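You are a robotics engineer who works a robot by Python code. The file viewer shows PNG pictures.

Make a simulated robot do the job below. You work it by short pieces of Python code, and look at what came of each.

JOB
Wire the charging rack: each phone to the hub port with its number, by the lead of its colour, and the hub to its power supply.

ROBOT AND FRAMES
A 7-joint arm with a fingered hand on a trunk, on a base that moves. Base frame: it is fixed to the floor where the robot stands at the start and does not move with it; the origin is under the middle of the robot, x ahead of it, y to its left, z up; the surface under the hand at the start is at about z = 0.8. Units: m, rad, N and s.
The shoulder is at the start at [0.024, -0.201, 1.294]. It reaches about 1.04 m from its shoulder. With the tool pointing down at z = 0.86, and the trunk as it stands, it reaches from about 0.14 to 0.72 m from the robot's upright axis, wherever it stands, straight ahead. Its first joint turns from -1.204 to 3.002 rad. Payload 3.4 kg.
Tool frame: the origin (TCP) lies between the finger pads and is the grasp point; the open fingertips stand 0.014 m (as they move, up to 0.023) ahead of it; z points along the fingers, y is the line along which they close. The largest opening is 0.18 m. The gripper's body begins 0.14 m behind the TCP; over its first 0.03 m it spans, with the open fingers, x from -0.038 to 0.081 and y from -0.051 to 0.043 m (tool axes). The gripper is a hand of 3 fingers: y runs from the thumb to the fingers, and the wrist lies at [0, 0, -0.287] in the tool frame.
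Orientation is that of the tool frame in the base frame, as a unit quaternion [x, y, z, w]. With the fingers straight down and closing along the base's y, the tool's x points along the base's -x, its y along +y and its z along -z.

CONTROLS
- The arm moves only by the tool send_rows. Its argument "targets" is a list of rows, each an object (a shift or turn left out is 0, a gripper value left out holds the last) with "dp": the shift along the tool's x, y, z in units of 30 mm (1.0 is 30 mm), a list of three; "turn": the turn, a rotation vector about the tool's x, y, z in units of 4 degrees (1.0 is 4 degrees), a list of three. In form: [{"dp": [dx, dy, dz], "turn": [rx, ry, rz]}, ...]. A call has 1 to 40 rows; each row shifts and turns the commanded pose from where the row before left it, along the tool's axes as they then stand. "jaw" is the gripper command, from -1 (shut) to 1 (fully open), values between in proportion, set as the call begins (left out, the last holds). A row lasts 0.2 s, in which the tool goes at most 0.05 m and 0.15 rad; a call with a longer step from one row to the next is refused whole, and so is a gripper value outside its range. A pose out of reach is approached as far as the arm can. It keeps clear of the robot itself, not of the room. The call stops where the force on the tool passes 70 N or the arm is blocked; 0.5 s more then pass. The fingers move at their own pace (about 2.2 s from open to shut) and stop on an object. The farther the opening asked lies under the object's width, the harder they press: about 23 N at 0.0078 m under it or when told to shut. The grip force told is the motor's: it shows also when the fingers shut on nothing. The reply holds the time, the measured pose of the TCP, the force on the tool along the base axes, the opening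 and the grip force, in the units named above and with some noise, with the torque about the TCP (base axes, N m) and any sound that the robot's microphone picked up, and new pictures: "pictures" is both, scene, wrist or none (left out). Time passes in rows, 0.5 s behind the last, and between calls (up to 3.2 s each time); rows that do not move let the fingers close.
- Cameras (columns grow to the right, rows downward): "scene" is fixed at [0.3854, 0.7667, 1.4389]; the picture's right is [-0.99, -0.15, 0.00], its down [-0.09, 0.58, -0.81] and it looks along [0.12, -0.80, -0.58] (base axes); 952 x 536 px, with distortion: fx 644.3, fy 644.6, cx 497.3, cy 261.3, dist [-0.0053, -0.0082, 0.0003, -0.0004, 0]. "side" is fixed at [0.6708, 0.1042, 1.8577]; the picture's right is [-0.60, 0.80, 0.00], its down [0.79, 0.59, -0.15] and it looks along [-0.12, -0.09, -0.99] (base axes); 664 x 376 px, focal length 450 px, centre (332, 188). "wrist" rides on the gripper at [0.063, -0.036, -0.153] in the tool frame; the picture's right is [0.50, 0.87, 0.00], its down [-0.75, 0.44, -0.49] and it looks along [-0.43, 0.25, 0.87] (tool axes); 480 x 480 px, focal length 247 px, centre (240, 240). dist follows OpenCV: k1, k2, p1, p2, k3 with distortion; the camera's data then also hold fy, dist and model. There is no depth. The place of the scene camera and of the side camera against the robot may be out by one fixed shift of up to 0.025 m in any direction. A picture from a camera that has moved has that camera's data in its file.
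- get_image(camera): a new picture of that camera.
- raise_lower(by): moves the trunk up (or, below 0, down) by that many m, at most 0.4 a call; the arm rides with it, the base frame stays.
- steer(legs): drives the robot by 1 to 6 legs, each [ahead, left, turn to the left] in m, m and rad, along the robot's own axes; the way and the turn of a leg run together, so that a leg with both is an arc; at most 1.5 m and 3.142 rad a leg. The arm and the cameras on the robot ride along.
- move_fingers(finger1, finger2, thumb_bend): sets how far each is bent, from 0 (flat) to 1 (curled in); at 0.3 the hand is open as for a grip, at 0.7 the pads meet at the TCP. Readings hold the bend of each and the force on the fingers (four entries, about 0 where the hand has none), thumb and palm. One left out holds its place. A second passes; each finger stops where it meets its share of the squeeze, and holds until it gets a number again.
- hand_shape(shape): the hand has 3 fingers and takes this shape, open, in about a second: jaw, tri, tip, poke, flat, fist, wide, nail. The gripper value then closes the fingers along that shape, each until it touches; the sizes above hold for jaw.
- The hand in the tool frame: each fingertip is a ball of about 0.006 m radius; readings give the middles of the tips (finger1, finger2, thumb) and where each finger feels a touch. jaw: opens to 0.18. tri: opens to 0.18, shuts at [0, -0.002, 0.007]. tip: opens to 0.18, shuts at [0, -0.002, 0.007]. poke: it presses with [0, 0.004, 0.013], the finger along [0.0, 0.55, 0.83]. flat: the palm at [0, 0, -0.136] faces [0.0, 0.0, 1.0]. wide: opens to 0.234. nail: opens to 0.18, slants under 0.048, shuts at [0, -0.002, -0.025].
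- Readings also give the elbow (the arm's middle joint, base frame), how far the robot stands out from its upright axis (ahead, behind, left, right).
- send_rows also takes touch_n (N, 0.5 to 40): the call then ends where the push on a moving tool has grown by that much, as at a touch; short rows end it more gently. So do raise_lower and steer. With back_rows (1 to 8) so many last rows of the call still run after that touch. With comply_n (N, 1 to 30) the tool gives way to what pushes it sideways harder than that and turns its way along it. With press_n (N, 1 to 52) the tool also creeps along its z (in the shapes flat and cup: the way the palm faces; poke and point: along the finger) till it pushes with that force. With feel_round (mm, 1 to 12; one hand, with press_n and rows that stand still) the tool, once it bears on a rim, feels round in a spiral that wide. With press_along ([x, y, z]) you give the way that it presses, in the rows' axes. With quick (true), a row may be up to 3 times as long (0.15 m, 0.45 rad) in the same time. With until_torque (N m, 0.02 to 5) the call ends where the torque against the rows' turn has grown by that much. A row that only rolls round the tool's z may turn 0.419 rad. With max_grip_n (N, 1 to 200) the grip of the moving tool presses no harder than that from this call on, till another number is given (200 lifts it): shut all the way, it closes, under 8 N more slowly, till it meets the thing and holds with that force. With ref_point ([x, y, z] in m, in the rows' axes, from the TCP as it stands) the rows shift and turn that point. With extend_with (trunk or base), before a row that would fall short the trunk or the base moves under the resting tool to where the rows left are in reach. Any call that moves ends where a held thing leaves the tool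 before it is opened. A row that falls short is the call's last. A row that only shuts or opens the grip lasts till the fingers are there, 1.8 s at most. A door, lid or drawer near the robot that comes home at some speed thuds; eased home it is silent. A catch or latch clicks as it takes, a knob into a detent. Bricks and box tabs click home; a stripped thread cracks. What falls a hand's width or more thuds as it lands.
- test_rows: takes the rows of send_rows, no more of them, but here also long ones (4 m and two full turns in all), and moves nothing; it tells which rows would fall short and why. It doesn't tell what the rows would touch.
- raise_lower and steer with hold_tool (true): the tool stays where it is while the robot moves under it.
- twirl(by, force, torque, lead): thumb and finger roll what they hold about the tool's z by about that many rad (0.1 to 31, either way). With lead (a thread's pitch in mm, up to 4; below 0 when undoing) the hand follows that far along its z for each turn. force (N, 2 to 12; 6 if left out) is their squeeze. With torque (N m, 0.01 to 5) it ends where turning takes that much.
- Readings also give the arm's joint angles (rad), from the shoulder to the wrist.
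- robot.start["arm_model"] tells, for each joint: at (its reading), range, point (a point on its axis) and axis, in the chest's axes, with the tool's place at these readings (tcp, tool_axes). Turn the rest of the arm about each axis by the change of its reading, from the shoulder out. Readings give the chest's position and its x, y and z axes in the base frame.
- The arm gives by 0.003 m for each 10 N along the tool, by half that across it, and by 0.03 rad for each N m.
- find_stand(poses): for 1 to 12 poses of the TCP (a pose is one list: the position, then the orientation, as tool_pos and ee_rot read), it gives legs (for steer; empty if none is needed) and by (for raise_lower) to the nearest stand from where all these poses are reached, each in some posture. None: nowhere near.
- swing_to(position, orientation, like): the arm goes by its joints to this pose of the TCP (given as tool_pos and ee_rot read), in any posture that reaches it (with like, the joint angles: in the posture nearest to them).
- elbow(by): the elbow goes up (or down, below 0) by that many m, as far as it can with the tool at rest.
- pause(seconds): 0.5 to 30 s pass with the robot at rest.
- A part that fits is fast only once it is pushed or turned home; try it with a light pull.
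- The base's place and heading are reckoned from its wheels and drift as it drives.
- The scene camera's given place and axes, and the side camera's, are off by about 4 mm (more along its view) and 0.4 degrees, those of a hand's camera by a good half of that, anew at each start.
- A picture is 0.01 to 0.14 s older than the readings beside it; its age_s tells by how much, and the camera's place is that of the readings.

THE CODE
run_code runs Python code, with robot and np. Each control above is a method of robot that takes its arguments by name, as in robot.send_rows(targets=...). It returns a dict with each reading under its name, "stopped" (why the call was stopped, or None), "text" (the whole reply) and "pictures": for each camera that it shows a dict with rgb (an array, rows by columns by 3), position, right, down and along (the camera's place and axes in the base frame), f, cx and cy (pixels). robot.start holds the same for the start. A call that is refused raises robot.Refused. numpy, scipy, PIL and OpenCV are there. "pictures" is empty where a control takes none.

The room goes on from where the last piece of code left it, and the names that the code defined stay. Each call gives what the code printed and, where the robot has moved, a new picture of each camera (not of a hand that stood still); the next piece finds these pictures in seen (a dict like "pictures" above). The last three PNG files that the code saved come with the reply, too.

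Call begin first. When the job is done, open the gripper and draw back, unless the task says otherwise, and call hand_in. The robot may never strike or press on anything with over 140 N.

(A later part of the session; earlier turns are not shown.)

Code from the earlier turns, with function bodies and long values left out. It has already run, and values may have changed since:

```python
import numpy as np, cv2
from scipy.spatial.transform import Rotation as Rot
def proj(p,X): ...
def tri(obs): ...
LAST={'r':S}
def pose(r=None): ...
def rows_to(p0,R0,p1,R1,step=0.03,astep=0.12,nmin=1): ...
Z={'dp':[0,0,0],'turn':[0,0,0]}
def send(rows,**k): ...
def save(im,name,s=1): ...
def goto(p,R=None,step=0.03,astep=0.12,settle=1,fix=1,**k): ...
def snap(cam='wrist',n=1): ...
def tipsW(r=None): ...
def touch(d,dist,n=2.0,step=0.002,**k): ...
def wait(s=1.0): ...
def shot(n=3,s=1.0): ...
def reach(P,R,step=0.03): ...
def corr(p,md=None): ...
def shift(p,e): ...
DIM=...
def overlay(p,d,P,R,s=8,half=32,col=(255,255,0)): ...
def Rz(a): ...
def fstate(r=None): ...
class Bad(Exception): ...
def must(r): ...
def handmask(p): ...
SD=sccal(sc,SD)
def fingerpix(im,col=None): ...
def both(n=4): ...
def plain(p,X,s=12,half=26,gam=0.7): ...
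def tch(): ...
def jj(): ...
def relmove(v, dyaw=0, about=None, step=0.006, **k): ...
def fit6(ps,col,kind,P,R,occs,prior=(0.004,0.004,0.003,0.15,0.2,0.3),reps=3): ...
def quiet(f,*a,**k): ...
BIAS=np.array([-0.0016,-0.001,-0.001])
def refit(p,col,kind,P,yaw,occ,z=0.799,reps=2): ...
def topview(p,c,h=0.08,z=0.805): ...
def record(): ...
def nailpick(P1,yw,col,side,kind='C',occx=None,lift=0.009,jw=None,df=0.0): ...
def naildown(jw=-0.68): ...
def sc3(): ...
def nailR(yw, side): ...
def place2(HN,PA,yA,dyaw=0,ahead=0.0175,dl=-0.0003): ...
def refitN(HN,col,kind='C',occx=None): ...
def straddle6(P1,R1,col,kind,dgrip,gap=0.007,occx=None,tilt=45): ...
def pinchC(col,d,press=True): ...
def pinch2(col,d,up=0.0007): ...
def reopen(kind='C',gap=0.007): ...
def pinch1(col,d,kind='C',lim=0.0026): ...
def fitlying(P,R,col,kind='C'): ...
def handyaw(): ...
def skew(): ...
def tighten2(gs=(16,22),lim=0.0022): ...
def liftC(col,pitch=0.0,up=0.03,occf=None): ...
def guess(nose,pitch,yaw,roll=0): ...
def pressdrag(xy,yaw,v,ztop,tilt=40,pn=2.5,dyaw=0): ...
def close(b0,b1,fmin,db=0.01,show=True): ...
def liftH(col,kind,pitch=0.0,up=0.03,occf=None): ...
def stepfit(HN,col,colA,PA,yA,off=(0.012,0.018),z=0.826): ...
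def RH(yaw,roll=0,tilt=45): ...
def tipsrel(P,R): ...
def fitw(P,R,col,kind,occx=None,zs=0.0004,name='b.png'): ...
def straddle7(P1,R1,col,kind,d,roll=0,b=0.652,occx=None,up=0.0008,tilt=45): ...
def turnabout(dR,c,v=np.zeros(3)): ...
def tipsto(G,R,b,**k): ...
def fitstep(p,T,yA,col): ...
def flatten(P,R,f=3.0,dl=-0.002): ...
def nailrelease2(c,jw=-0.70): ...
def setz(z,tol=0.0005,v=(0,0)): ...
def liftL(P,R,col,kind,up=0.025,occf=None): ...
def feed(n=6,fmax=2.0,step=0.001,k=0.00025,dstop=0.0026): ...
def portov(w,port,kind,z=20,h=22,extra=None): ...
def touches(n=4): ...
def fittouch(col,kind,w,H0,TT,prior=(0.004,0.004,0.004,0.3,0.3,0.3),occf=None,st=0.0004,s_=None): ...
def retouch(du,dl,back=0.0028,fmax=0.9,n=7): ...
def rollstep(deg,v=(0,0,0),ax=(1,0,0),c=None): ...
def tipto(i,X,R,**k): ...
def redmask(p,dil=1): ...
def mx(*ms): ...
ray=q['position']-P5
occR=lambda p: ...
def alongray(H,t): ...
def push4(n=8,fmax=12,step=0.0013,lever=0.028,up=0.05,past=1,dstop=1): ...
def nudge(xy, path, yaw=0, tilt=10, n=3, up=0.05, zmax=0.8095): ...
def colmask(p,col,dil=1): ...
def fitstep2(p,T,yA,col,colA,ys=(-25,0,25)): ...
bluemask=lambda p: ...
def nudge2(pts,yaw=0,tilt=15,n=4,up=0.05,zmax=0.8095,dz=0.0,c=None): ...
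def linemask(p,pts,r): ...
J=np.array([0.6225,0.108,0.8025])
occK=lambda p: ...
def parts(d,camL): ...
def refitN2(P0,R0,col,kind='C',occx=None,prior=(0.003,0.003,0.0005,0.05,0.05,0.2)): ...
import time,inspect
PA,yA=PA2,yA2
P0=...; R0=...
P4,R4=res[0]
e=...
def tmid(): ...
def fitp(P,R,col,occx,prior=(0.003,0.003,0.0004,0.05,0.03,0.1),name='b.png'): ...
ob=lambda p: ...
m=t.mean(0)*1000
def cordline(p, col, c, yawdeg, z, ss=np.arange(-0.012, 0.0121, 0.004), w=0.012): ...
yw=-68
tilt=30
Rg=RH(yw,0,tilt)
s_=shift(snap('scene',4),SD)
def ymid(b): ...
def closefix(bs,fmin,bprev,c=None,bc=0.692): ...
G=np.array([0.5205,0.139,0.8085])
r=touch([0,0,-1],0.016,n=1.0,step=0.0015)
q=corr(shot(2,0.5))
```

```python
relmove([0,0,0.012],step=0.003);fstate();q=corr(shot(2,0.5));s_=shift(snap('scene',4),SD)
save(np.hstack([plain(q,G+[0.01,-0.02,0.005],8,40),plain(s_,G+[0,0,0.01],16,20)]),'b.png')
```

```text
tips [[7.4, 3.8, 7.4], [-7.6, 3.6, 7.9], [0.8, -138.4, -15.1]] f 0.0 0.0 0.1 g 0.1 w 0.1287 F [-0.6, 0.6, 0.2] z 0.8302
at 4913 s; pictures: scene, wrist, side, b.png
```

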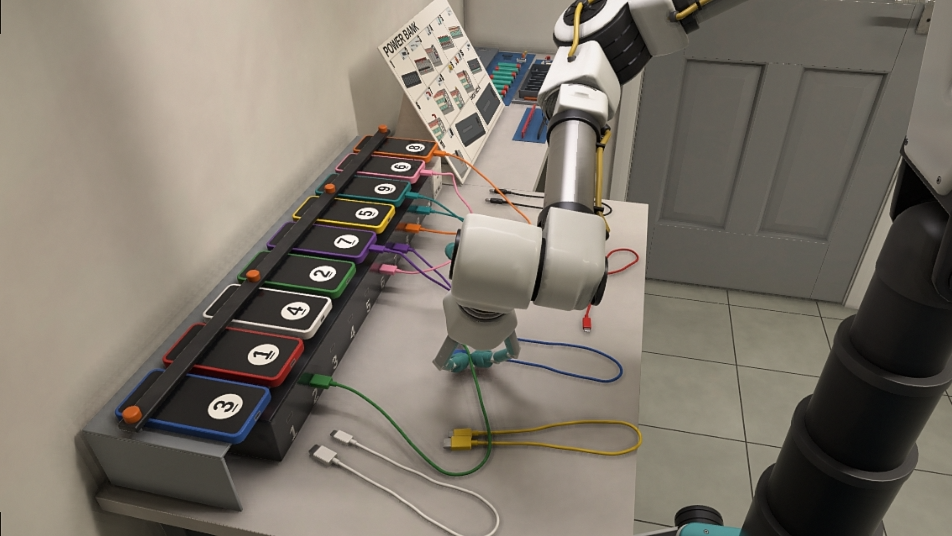

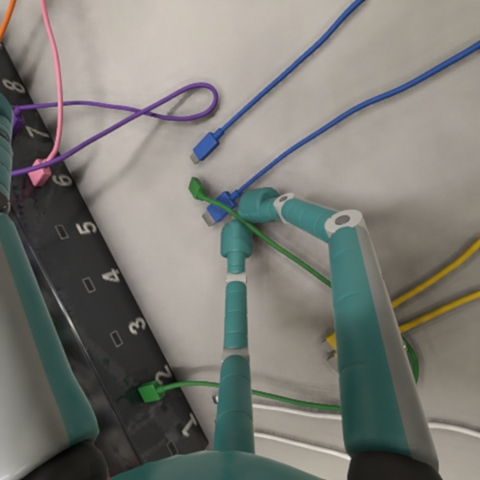

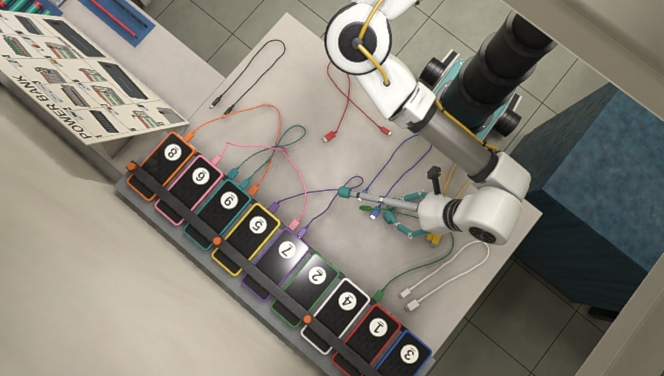

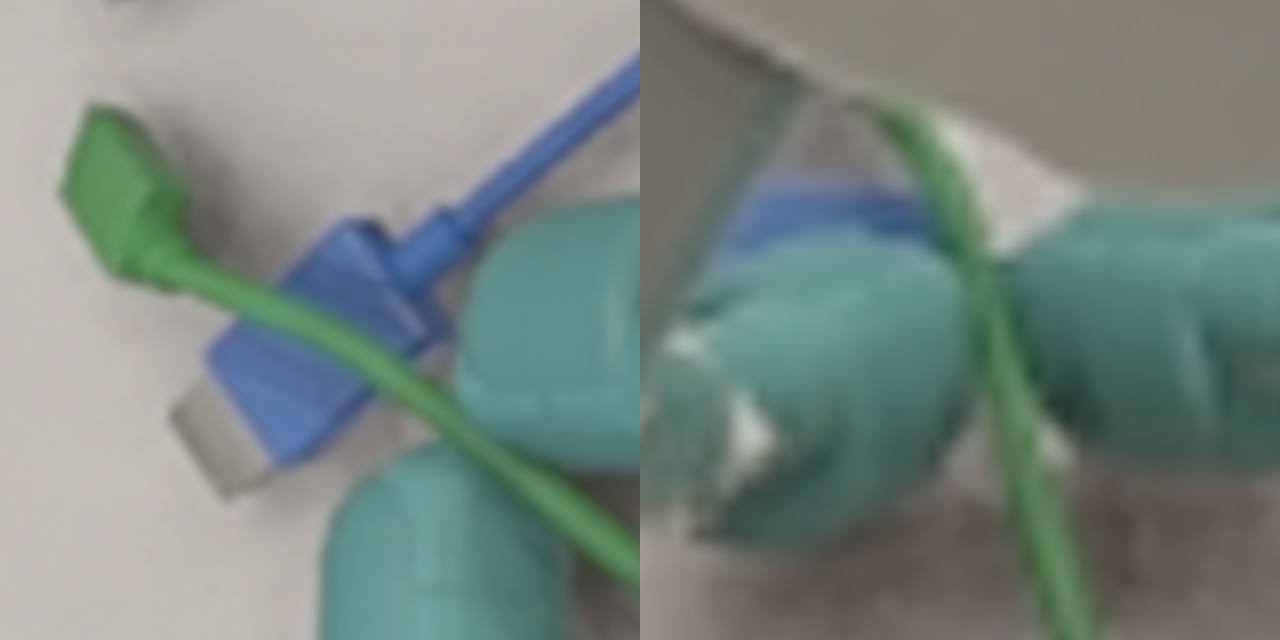

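```python
def cordto(X,yaw,tilt=30,step=0.008,go=True):
    R=RH(yaw,0,tilt);P=np.array(X)-R.apply(tmid());ok,tx=reach(P,R)
    if not ok: print(tx);raise Bad('reach')
    if go: must(send(rows_to(*pose(),P,R,step,0.05)+[Z]))
    T=np.array(LAST['r']['fingertips']);print('gap %.1f'%((T[0,0]-T[1,0])*1e3-12),LAST['r']['force'])
cordto([0.515,0.142,0.852],-68,step=0.004)
cordto([0.45,0.125,0.852],-58)
s1=snap('scene',1)
cordto([0.40,0.11,0.852],-45)
save(s1['rgb'][200:536,300:700],'a.png');jj()
```

```text
gap 3.0 [0.3, -0.4, 0.3]
gap 3.0 [0.1, -0.2, 0.5]
gap 3.0 [0.2, 0.2, -0.5]
q [1.2, 0.28, -2.13, 2.18, 0.74, -1.8, -0.24] elbow [0.39, -0.12, 1.22]
at 4919 s; pictures: scene, wrist, side, a.png
```

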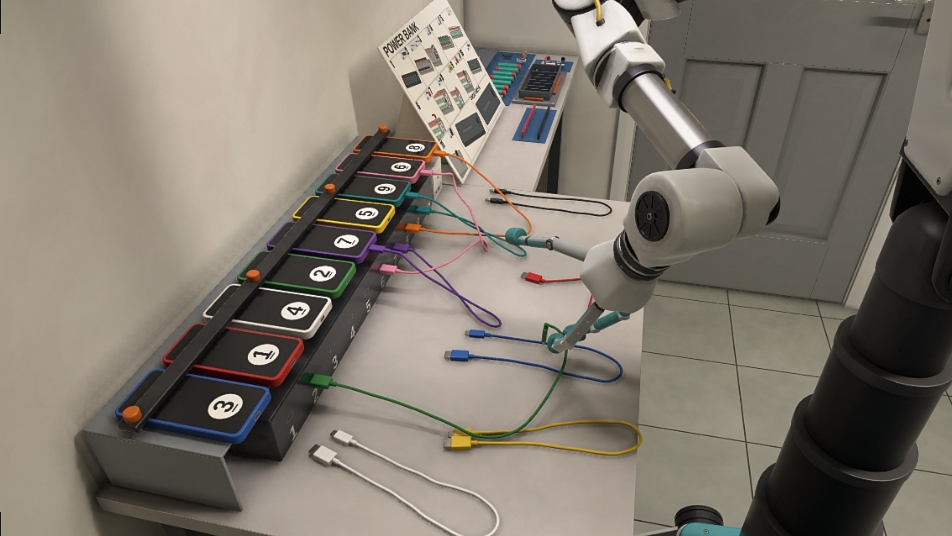

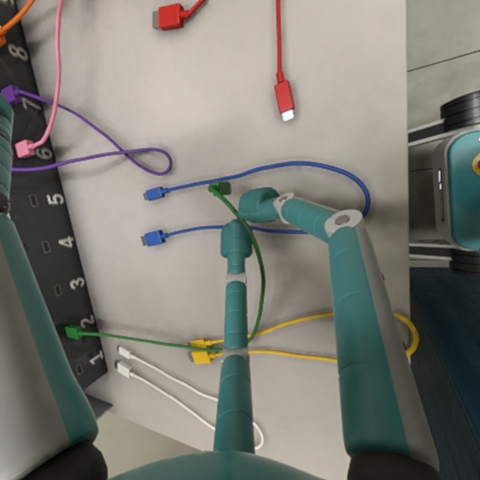

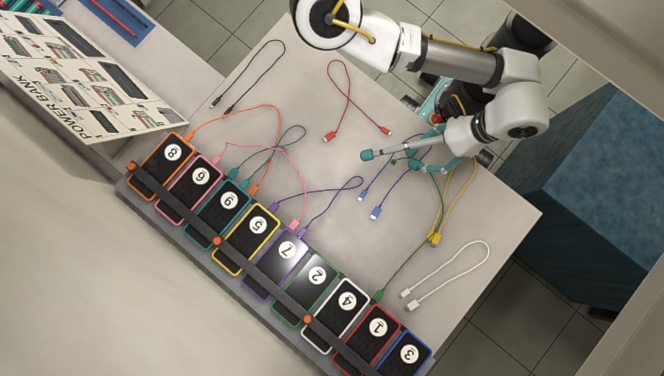

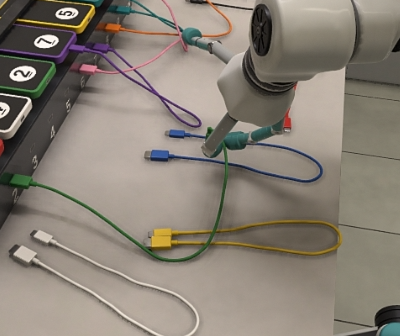

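```python
cordto([0.395,0.085,0.852],-25)
s1=snap('scene',1)
cordto([0.40,0.065,0.85],-10)
s2=snap('scene',1)
cordto([0.455,0.09,0.85],-5)
save(np.hstack([s1['rgb'][200:536,300:700],s2['rgb'][200:536,300:700]]),'a.png');jj()
```

```text
gap 3.0 [-0.7, 0.9, 0.6]
gap 3.0 [1.1, 0.6, -0.3]
gap 3.0 [0.2, 0.3, 0.2]
q [1.18, 0.59, -2.19, 2.24, 0.27, -1.46, -1.02] elbow [0.35, -0.24, 1.23]
at 4925 s; pictures: scene, wrist, side, a.png
```

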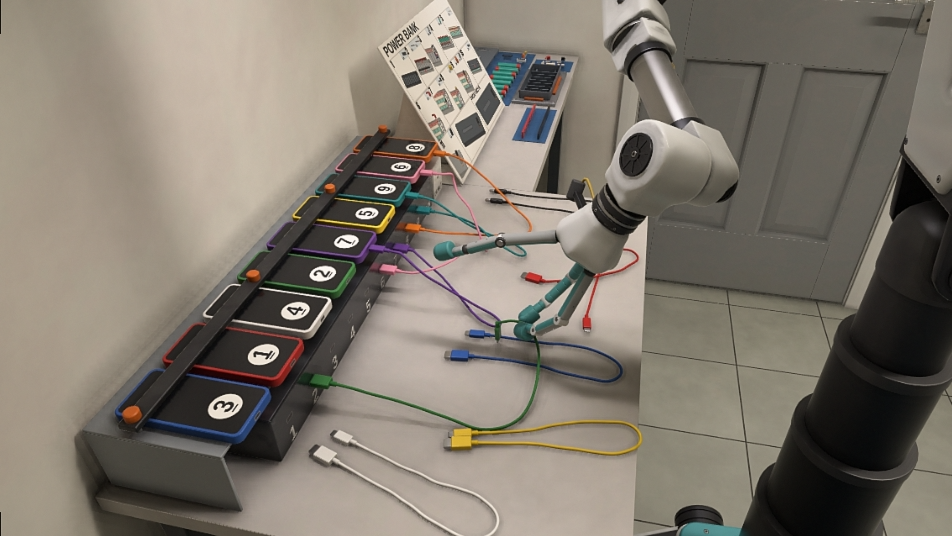

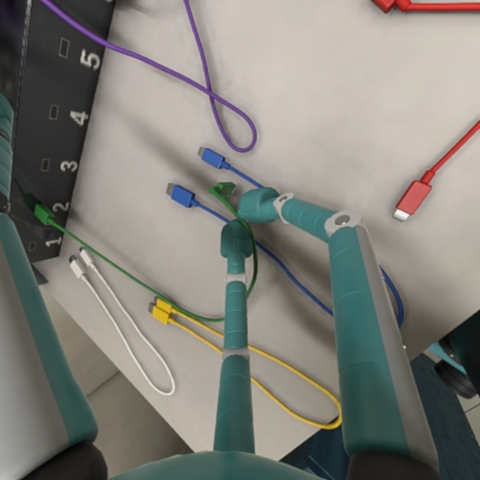

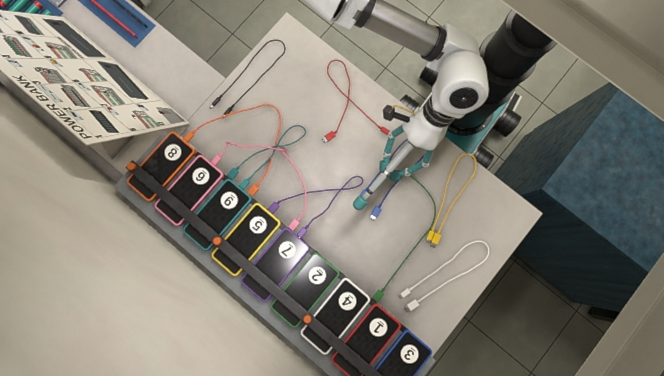

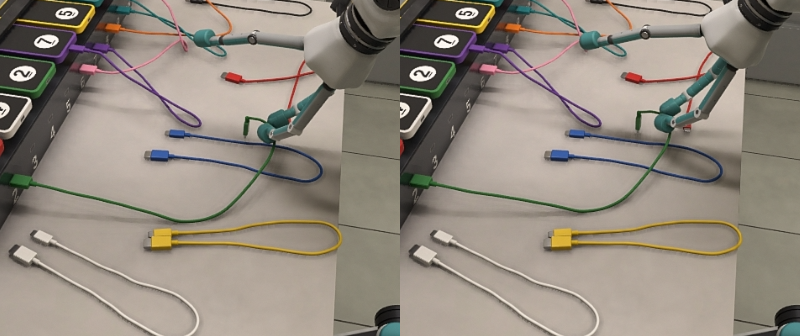

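```python
cordto([0.43,0.115,0.848],20)
try: cordto([0.435,0.135,0.848],50)
except Bad: pass
wait(3);s1=snap('scene',1);w1=snap('wrist',1);jj()
cordto([0.47,0.155,0.848],-5);wait(1)
save(np.hstack([s1['rgb'][56:536,300:700],w1['rgb']]),'a.png');jj()
```

```text
gap 3.0 [-0.2, -0.7, -0.1]
gap 3.0 [0.0, 0.6, -0.1]
q [1.21, 0.8, -2.2, 2.22, 0.2, -0.82, -1.98] elbow [0.31, -0.3, 1.26]
gap 3.0 [0.7, -0.2, -0.6]
q [0.95, 0.47, -1.89, 2.11, 0.28, -1.59, -1.21] elbow [0.33, -0.19, 1.16]
at 4939 s; pictures: scene, wrist, side, a.png
```

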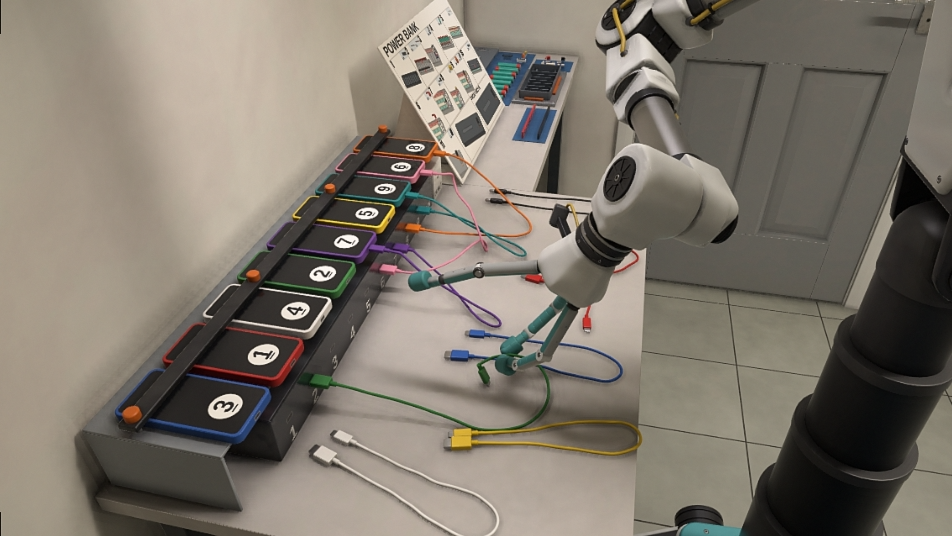

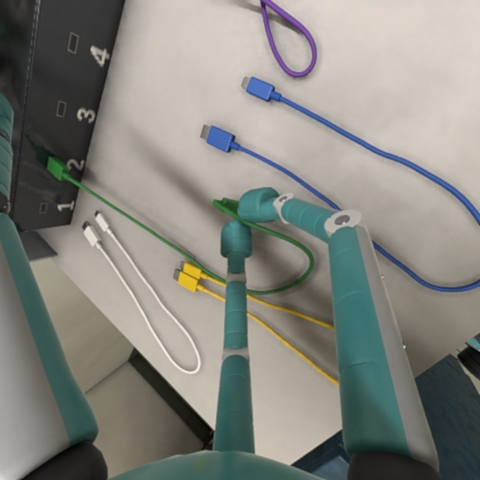

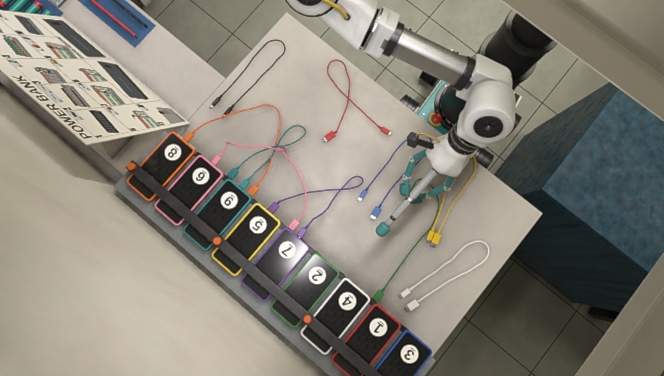

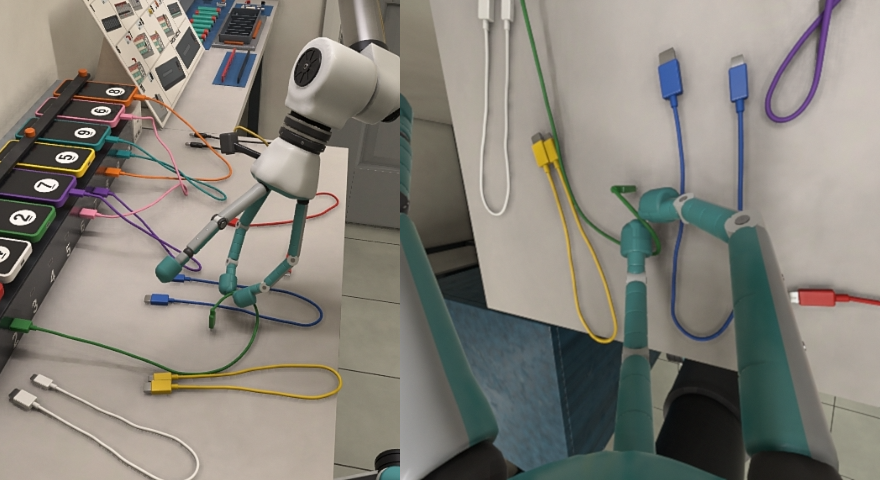

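```python
cordto([0.475,0.145,0.865],-10,step=0.005);cordto([0.515,0.14,0.865],-10,step=0.006)
w,s_=both();c=tipsW()[:2].mean(0)+[0.02,0,-0.02]
save(np.hstack([plain(w,c,8,40),plain(s_,c,10,32)]),'a.png');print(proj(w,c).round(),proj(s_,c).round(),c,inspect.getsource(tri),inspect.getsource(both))
```

```text
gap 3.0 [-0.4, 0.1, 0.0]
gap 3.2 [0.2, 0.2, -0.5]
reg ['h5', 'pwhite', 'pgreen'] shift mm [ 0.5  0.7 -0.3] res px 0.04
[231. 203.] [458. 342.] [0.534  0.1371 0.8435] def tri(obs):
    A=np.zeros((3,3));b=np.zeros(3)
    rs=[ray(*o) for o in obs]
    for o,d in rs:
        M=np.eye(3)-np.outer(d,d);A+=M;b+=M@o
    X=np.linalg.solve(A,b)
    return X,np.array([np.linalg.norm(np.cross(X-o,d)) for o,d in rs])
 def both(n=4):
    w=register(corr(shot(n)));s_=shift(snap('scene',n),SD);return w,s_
at 4944 s; pictures: scene, wrist, side, a.png
```

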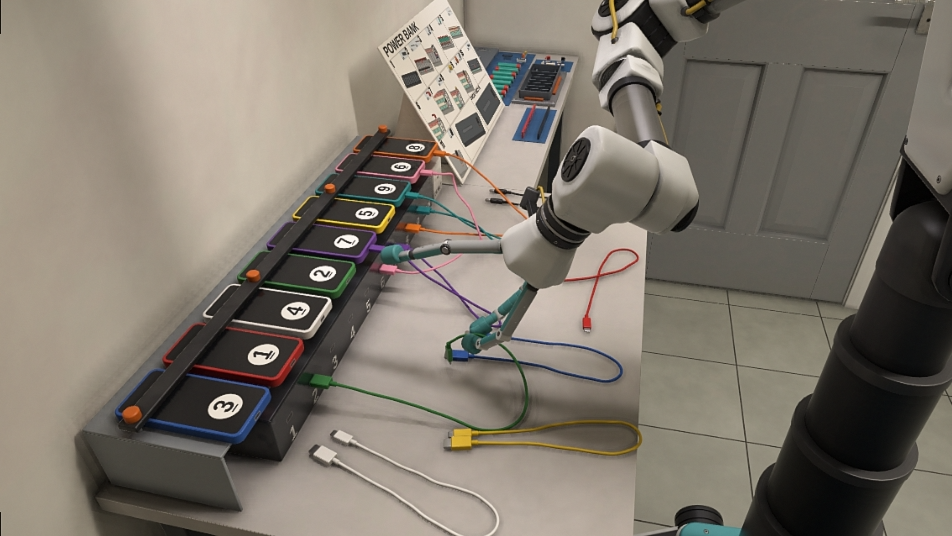

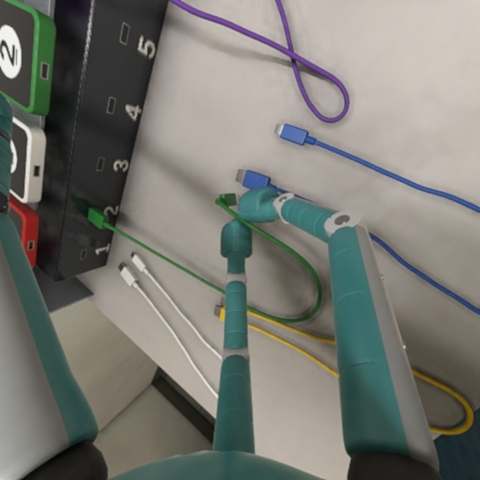

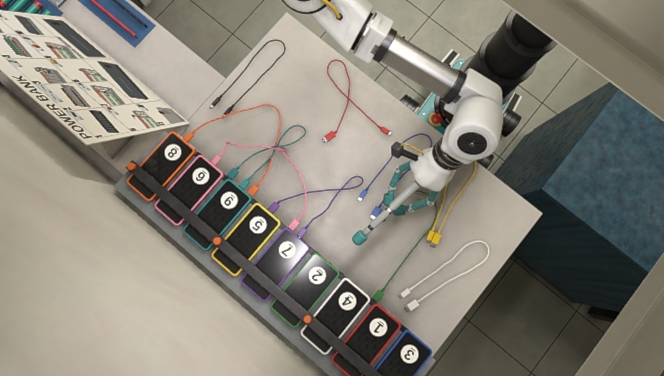

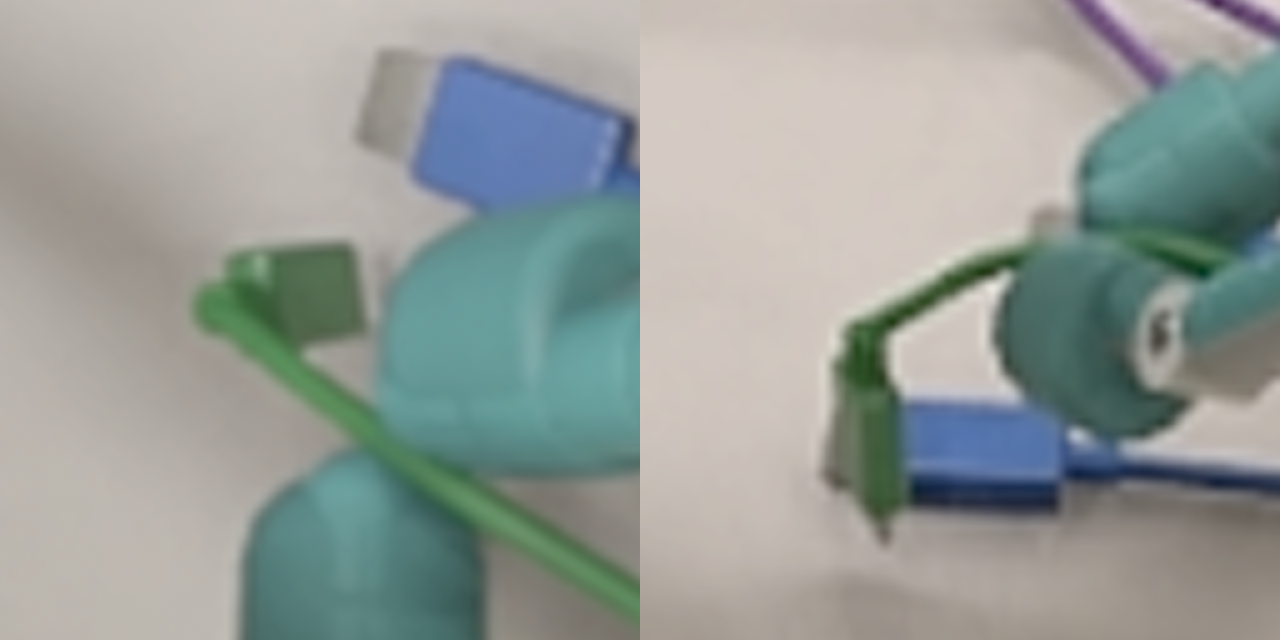

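```python
J,e=tri([(w,217.9,201.1),(s_,448.5,343.5)]) if ray.__code__.co_argcount==3 else tri([(w,(217.9,201.1)),(s_,(448.5,343.5))])
m=tipsW()[:2].mean(0)+pose()[1].apply(BIAS*0.6);print(J.round(4),e.round(4),(J-m).round(4))
R0=Rot.from_euler('ZYX',[0,88,0],degrees=True);P0=J+R0.apply([0.0292,0,0])
DIM['C']['Lc']=0.0005
P4,R4=fit6([w,s_],'green','C',P0,R0,[mx(fingerpix(q['rgb']),colmask(q,'blue',0)) for q in (w,s_)],prior=(0.003,0.003,0.003,0.3,0.3,0.3))
print('joint',(P4+R4.apply([-0.0292,0,0])).round(4),'nose',(P4+R4.apply([0.0062,0,0])).round(4),'y axis',R4.apply([0,1,0]).round(2))
PA,yA=refit(w,'blue','A',np.array([0.5475,0.119,0.8025]),0.02,mx(handmask(w),colmask(w,'green')),reps=3)
save(np.hstack([overlay(w,DIM['C'],P4,R4,10,32),overlay(s_,DIM['C'],P4,R4,10,32),overlay(w,DIM['A'],PA,Rz(yA),10,32)]),'a.png')
```

```text
Traceback (most recent call last):
  File "code499", line 1, in <module>
    J,e=tri([(w,217.9,201.1),(s_,448.5,343.5)]) if ray.__code__.co_argcount==3 else tri([(w,(217.9,201.1)),(s_,(448.5,343.5))])
                                                   ^^^^^^^^^^^^
AttributeError: 'numpy.ndarray' object has no attribute '__code__'. Did you mean: '__copy__'?
at 4944 s; pictures: none, as the robot has not moved
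```

```python
def ray(p,u,v):
    o=np.array(p['position']);A=np.array([p['right'],p['down'],p['along']]);x=np.array([(u-p['cx'])/p['f'],(v-p['cy'])/p['f'],1.0])
    for i in range(4):
        uv=proj(p,o+A.T@x);x[:2]+=(np.array([u,v])-uv)/p['f']
    d=A.T@x;return o,d/np.linalg.norm(d)
J,e=tri([(w,217.9,201.1),(s_,448.5,343.5)])
m=tipsW()[:2].mean(0)+pose()[1].apply(BIAS*0.6);print(J.round(4),e.round(4),(J-m).round(4))
R0=Rot.from_euler('ZYX',[0,88,0],degrees=True);P0=J+R0.apply([0.0292,0,0])
DIM['C']['Lc']=0.0005
P4,R4=fit6([w,s_],'green','C',P0,R0,[mx(fingerpix(q['rgb']),colmask(q,'blue',0)) for q in (w,s_)],prior=(0.003,0.003,0.003,0.3,0.3,0.3))
print('joint',(P4+R4.apply([-0.0292,0,0])).round(4),'nose',(P4+R4.apply([0.0062,0,0])).round(4),'y axis',R4.apply([0,1,0]).round(2))
PA,yA=refit(w,'blue','A',np.array([0.5475,0.119,0.8025]),0.02,mx(handmask(w),colmask(w,'green')),reps=3)
save(np.hstack([overlay(w,DIM['C'],P4,R4,10,32),overlay(s_,DIM['C'],P4,R4,10,32),overlay(w,DIM['A'],PA,Rz(yA),10,32)]),'a.png')
```

```text
[0.5458 0.1414 0.8432] [0.0002 0.0002] [ 0.0314  0.0034 -0.0211]
pose [0.5469 0.1419 0.8156] yaw,pitch(down),roll [44.1 88.1 35.5] rms 8.3
joint [0.5462 0.1412 0.8448] nose [0.5471 0.142  0.8094] y axis [-0.15  0.99  0.02]
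refit blue A [0.5485 0.1211] 4.6 rms 2.5
at 4944 s; pictures: a.png
```

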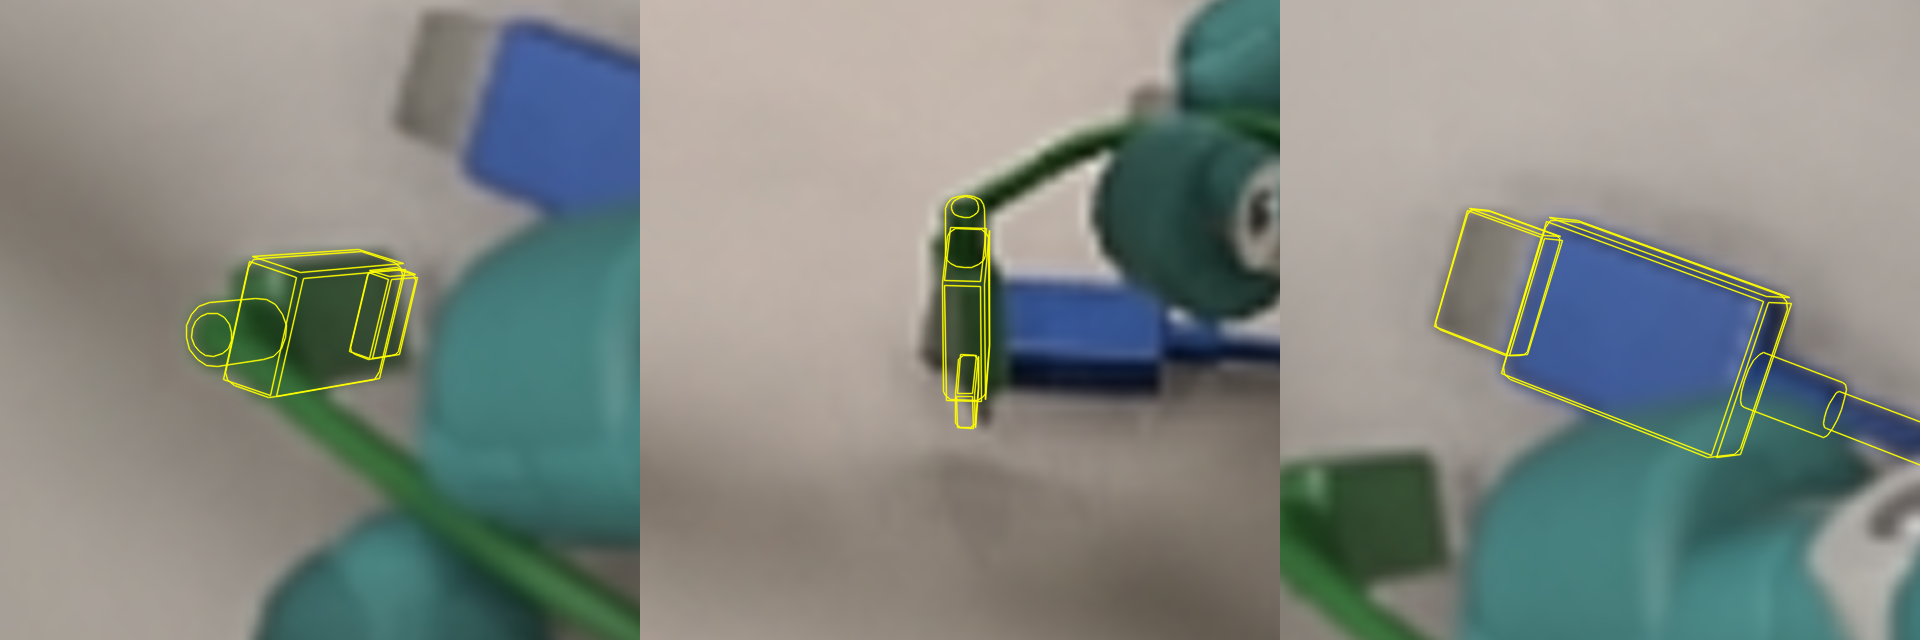

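```python
cordto([0.510,0.138,0.864],-10,tilt=48,step=0.005);cordto([0.508,0.118,0.864],-10,tilt=48,step=0.004);wait(1)
def look2(c,name='a.png'):
    w,s_=quiet(both);cw=np.round(proj(w,c));cs=np.round(proj(s_,c));print('wrist px=(%.0f+u/10,%.0f+v/10) scene px=(%.0f+(u-640)/10,%.0f+v/10)'%(cw[0]-32,cw[1]-32,cs[0]-32,cs[1]-32))
    save(np.hstack([plain(w,c,10,32),plain(s_,c,10,32)]),name);return w,s_
w,s_=look2(np.array([0.54,0.121,0.835]))
```

```text
gap 1.9 [-0.7, 0.7, -1.0]
gap 1.9 [-0.3, -0.2, -0.2]
wrist px=(204+u/10,175+v/10) scene px=(424+(u-640)/10,306+v/10)
at 4949 s; pictures: scene, wrist, side, a.png
```

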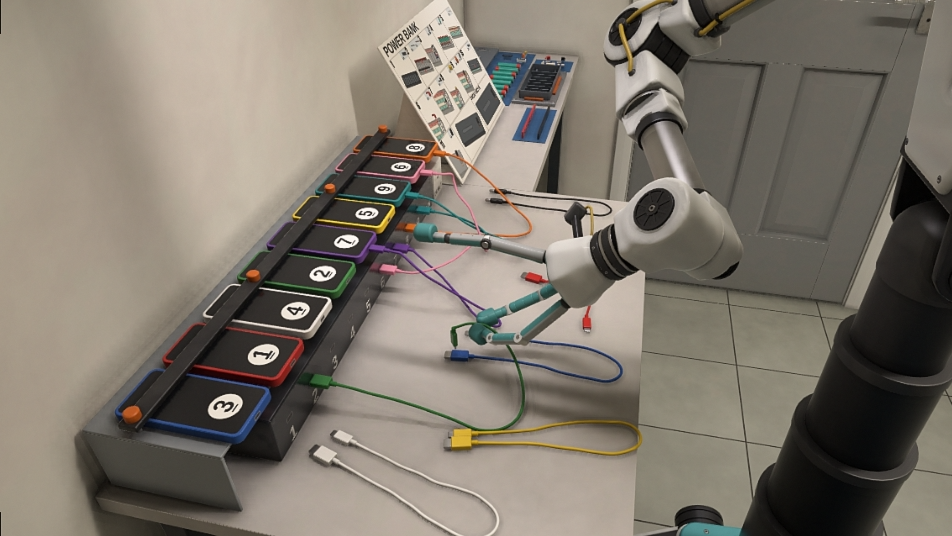

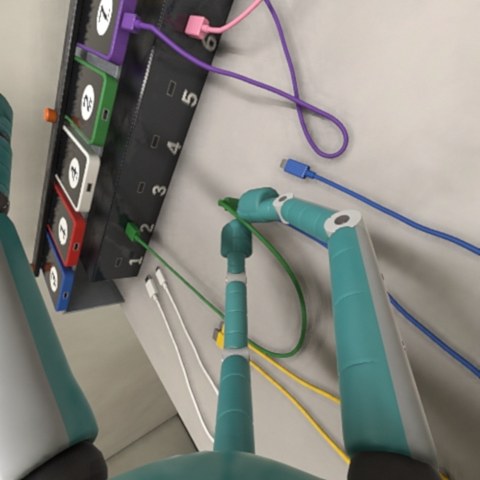

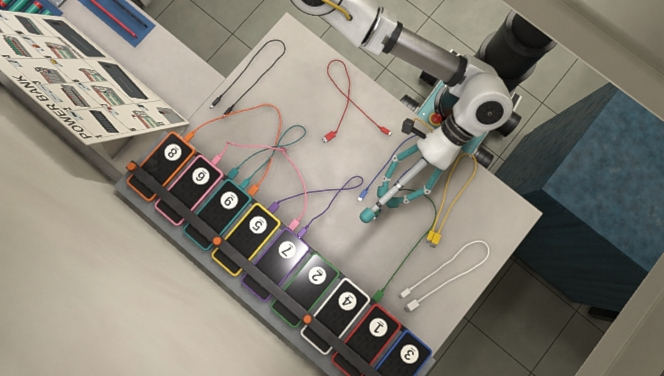

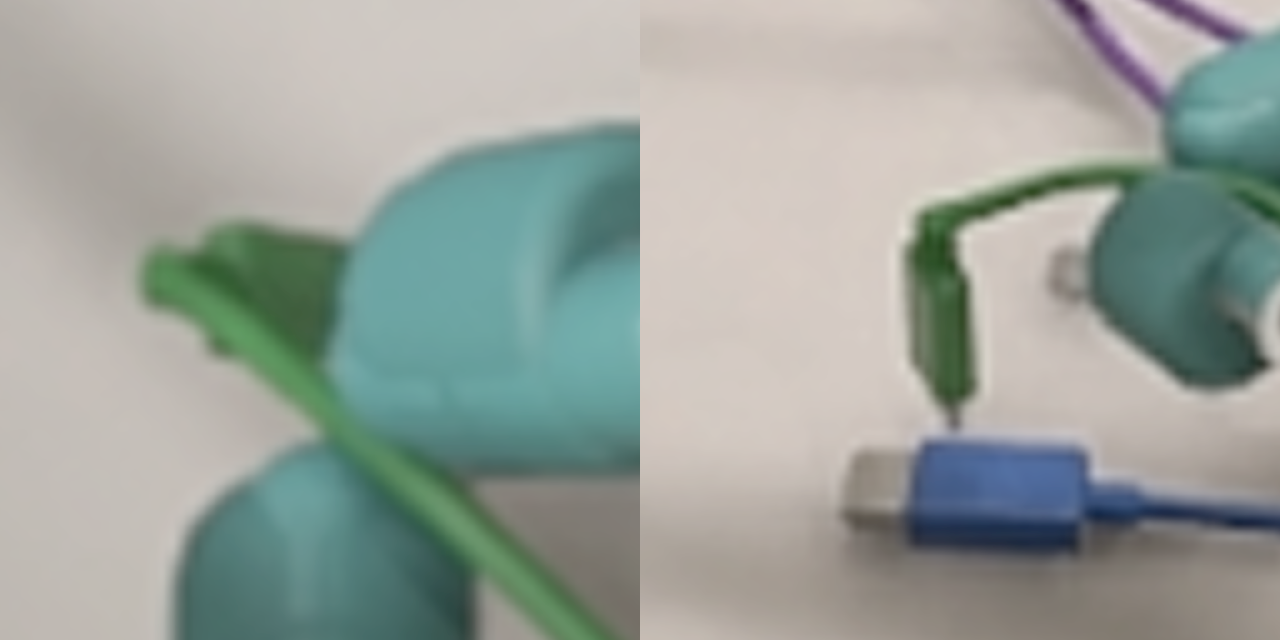

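```python
J,e=tri([(w,220.3,202.5),(s_,453.2,328)]);m=tipsW()[:2].mean(0)+pose()[1].apply(BIAS*0.6);dJ=J-m;print(J.round(4),e.round(4),dJ.round(4))
N=np.array([0.5455,0.1208,0.8067])
def arc(a): # joint position for plug elevation a (deg)
    a=np.radians(a);return N+0.0354*np.array([-np.cos(a)*np.cos(yA),-np.cos(a)*np.sin(yA),np.sin(a)])+[0,0,0.0012*np.cos(a)]
cordto(arc(90)+[0.001,0,0.003]-dJ,-10,tilt=48,step=0.003)
for a in (82,70,58,45): cordto(arc(a)-[0,0,0.001]-dJ,-10,tilt=48,step=0.003)
w,s_=look2(np.array([0.533,0.121,0.82]))
```

```text
[0.5436 0.1201 0.8519] [0.0001 0.0001] [ 0.034   0.0016 -0.0127]
gap 1.9 [-0.2, -0.2, 0.2]
gap 1.9 [-0.6, -0.3, -0.1]
gap 1.9 [0.8, 0.5, 0.4]
gap 1.9 [-0.5, -0.3, -0.1]
gap 1.9 [0.2, -0.1, -0.7]
wrist px=(191+u/10,169+v/10) scene px=(429+(u-640)/10,315+v/10)
at 4955 s; pictures: scene, wrist, side, a.png
```

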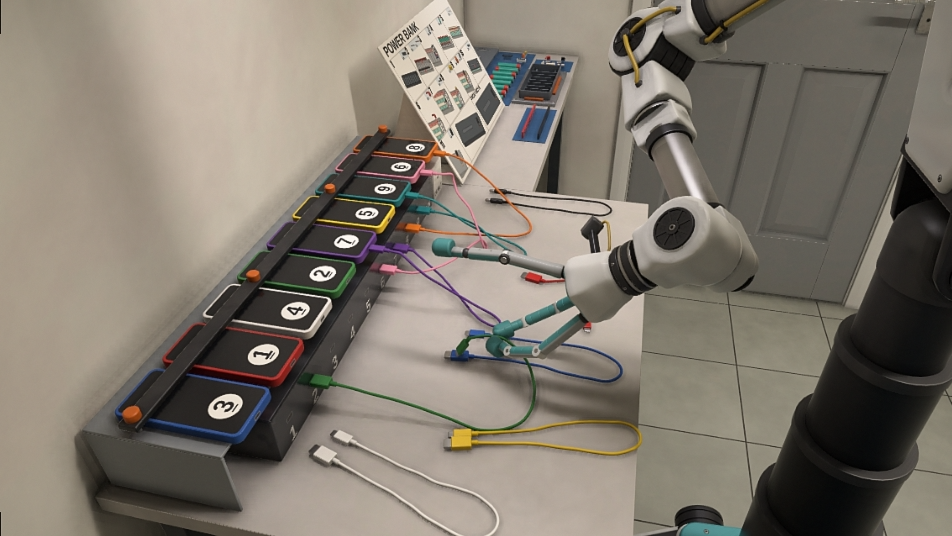

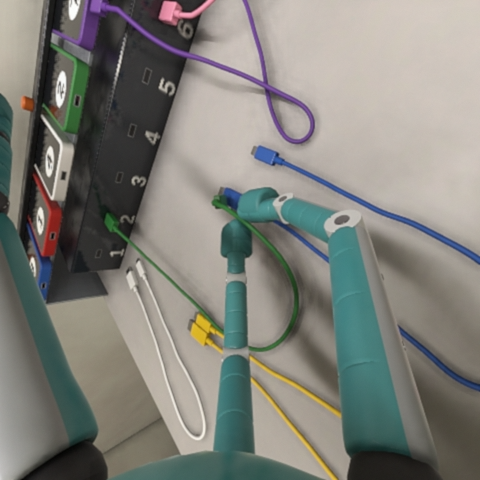

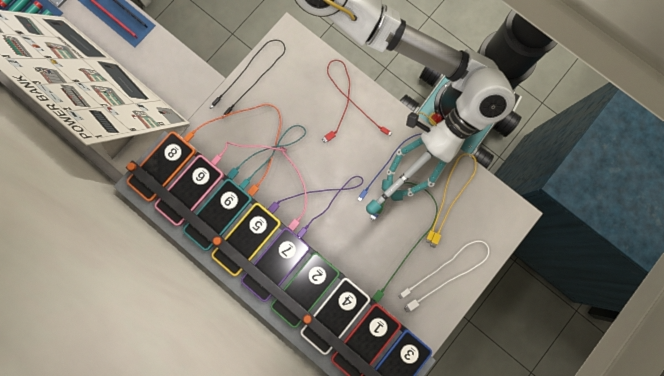

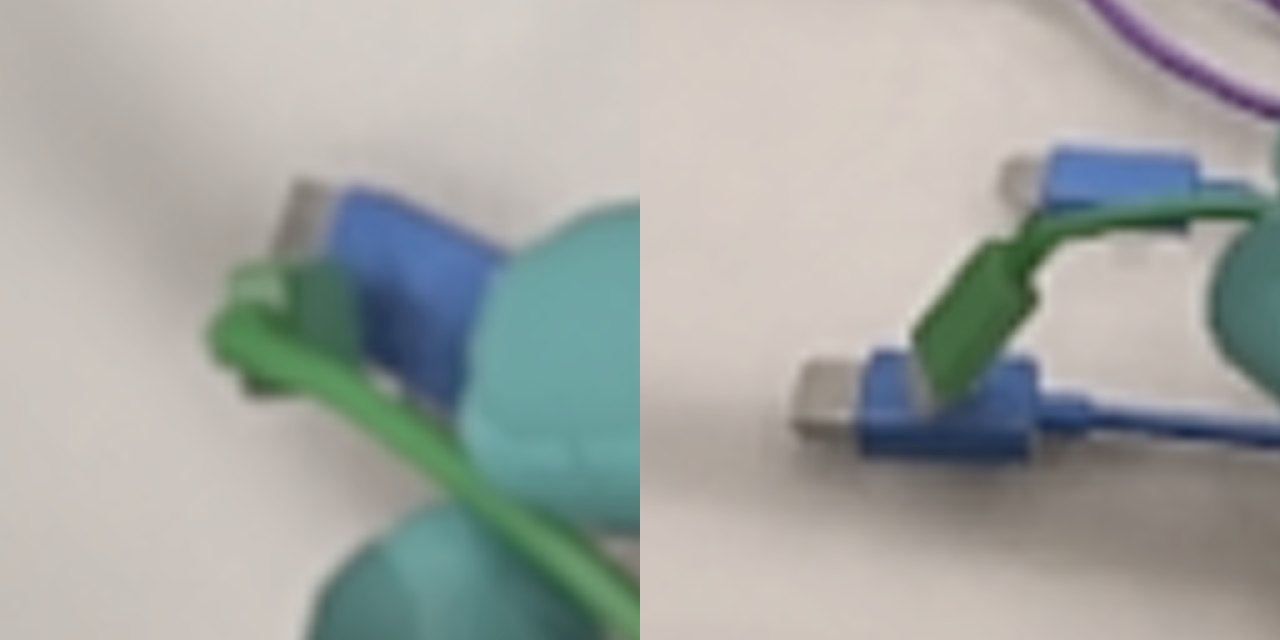

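```python
N=np.array([0.543,0.1208,0.8067])
for a in (38,28,18,10): cordto(arc(a)-[0,0,0.002]-dJ,-10,tilt=48,step=0.003)
w,s_=quiet(both)
R0=Rot.from_euler('ZYX',[3,12,0],degrees=True);P0=np.array([0.537,0.1208,0.8095])
def fit2(P0,R0,prior=(0.004,0.004,0.002,0.2,0.3,0.3),col='green',colA='blue'):
    w,s_=quiet(both);P4,R4=fit6([w,s_],col,'C',P0,R0,[mx(fingerpix(q['rgb']),colmask(q,colA,0)) for q in (w,s_)],prior=prior)
    print('rel A',(Rz(-yA).apply(P4-PA)*1000).round(1),'tips z',tipsW()[:2,2].round(4))
    save(np.hstack([overlay(w,DIM['C'],P4,R4,10,32),plain(w,P4-R4.apply([0.008,0,0]),10,32),overlay(s_,DIM['C'],P4,R4,10,32)]),'a.png');return P4,R4
P4,R4=fit2(P0,R0)
```

```text
gap 1.9 [0.1, -1.1, 0.7]
gap 1.9 [-0.7, -0.3, 0.2]
gap 1.9 [-0.9, 0.0, -0.2]
gap 1.9 [0.0, -0.8, 0.1]
pose [0.5362 0.1258 0.8107] yaw,pitch(down),roll [13.  16.9 -1.2] rms 7.4
rel A [-11.8   5.8   8.2] tips z [0.8236 0.8233]
at 4961 s; pictures: scene, wrist, side, a.png
```

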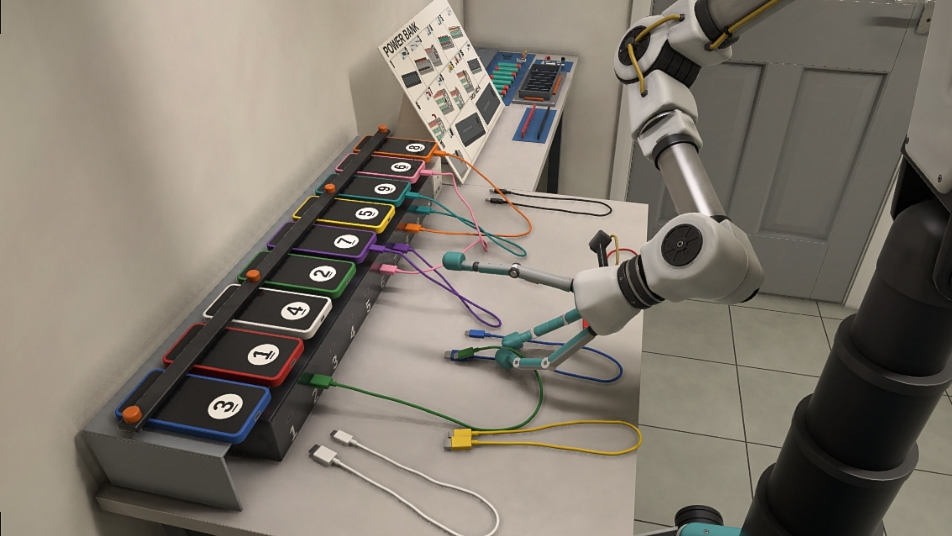

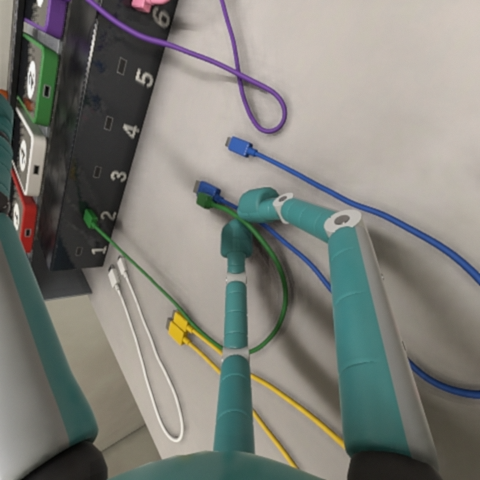

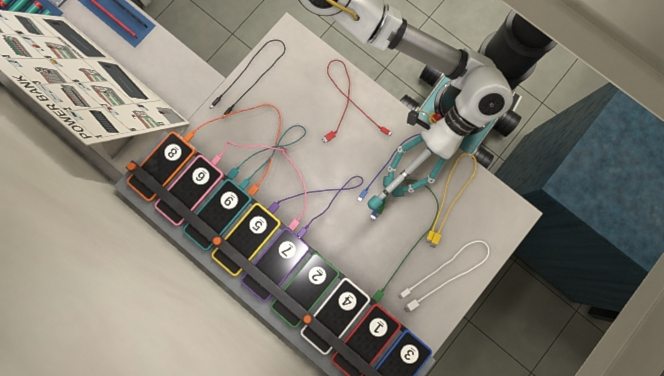

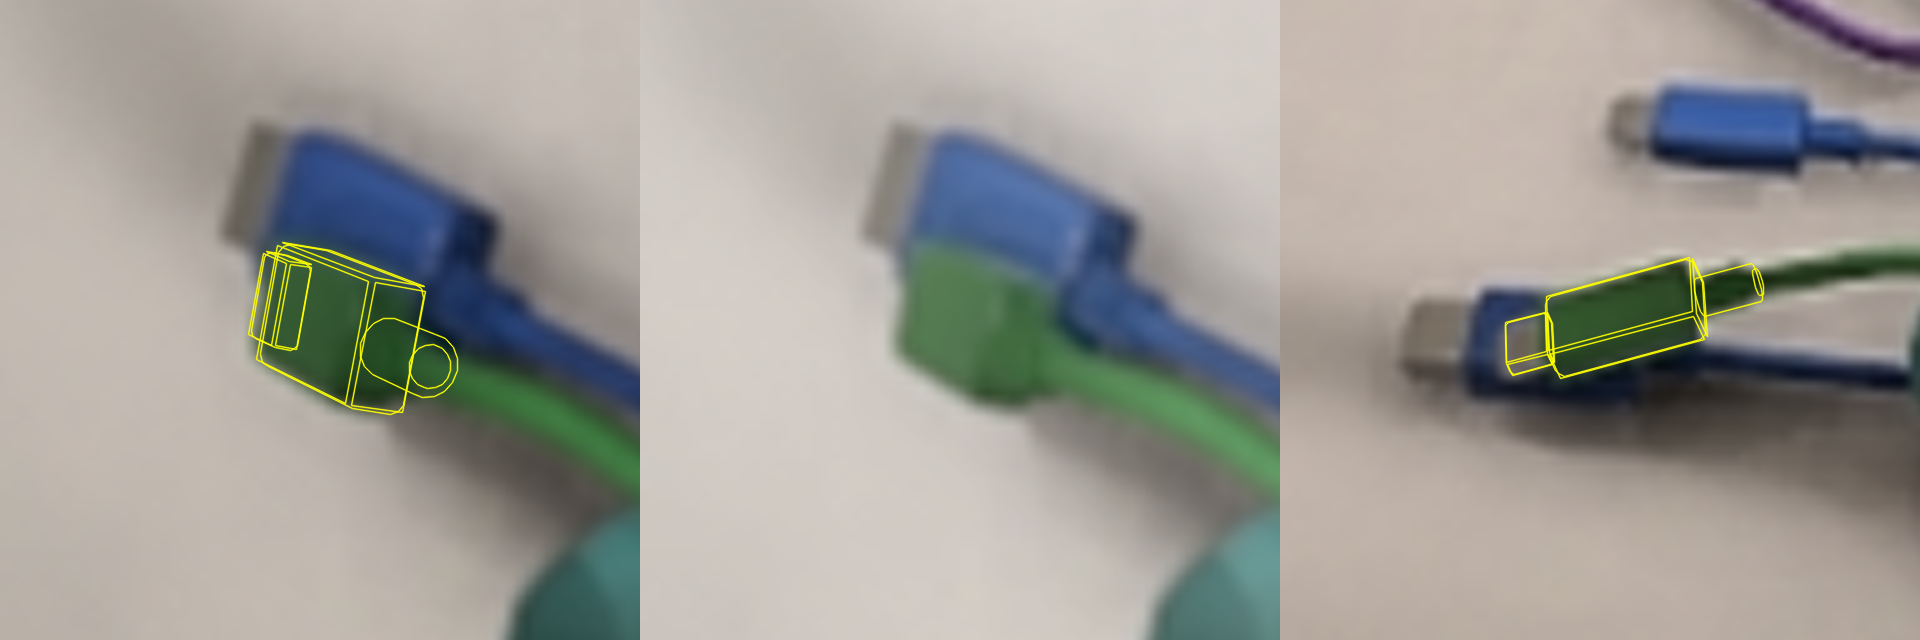

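```python
def tipsmid(): return tipsW()[:2].mean(0)+pose()[1].apply(BIAS*0.6)
Nn=P4+R4.apply([0.0062,0,0]);J=P4+R4.apply([-0.0292,0,0]);dJ=J-tipsmid();L=np.linalg.norm((J-Nn)[:2]);print(Nn.round(4),J.round(4),dJ.round(4),L)
def jt(N_,h,z=J[2]): return np.r_[N_[:2]-L*np.array([np.cos(np.radians(h)),np.sin(np.radians(h))]),z]
for h in (22,31,40): cordto(jt(Nn,h)-dJ,-10,tilt=48,step=0.003)
N2=Nn-0.007*np.array([np.cos(0.7),np.sin(0.7),0])
cordto(jt(N2,40)-dJ,-10,tilt=48,step=0.002)
for h in (28,16,5): cordto(jt(N2,h)-dJ,-10,tilt=48,step=0.003)
R0=Rot.from_euler('ZYX',[5,17,0],degrees=True);P4,R4=fit2(N2-R0.apply([0.0062,0,0]),R0)
```

```text
[0.542  0.1272 0.8089] [0.509  0.1196 0.8191] [ 0.0354  0.0058 -0.0051] 0.03387346730780746
gap 1.9 [-0.2, 0.9, 0.8]
gap 1.9 [-0.2, 0.2, -0.4]
gap 1.9 [-0.1, -1.0, 0.3]
gap 1.9 [0.3, 0.0, 0.2]
gap 1.9 [-0.3, -1.7, -0.2]
gap 1.9 [-0.1, -0.4, -1.0]
gap 1.9 [-0.4, -0.7, 0.3]
pose [0.5286 0.1224 0.8106] yaw,pitch(down),roll [ 6.6 20.2 -4.4] rms 7.9
rel A [-19.7   2.9   8.1] tips z [0.8237 0.8234]
at 4969 s; pictures: scene, wrist, side, a.png
```

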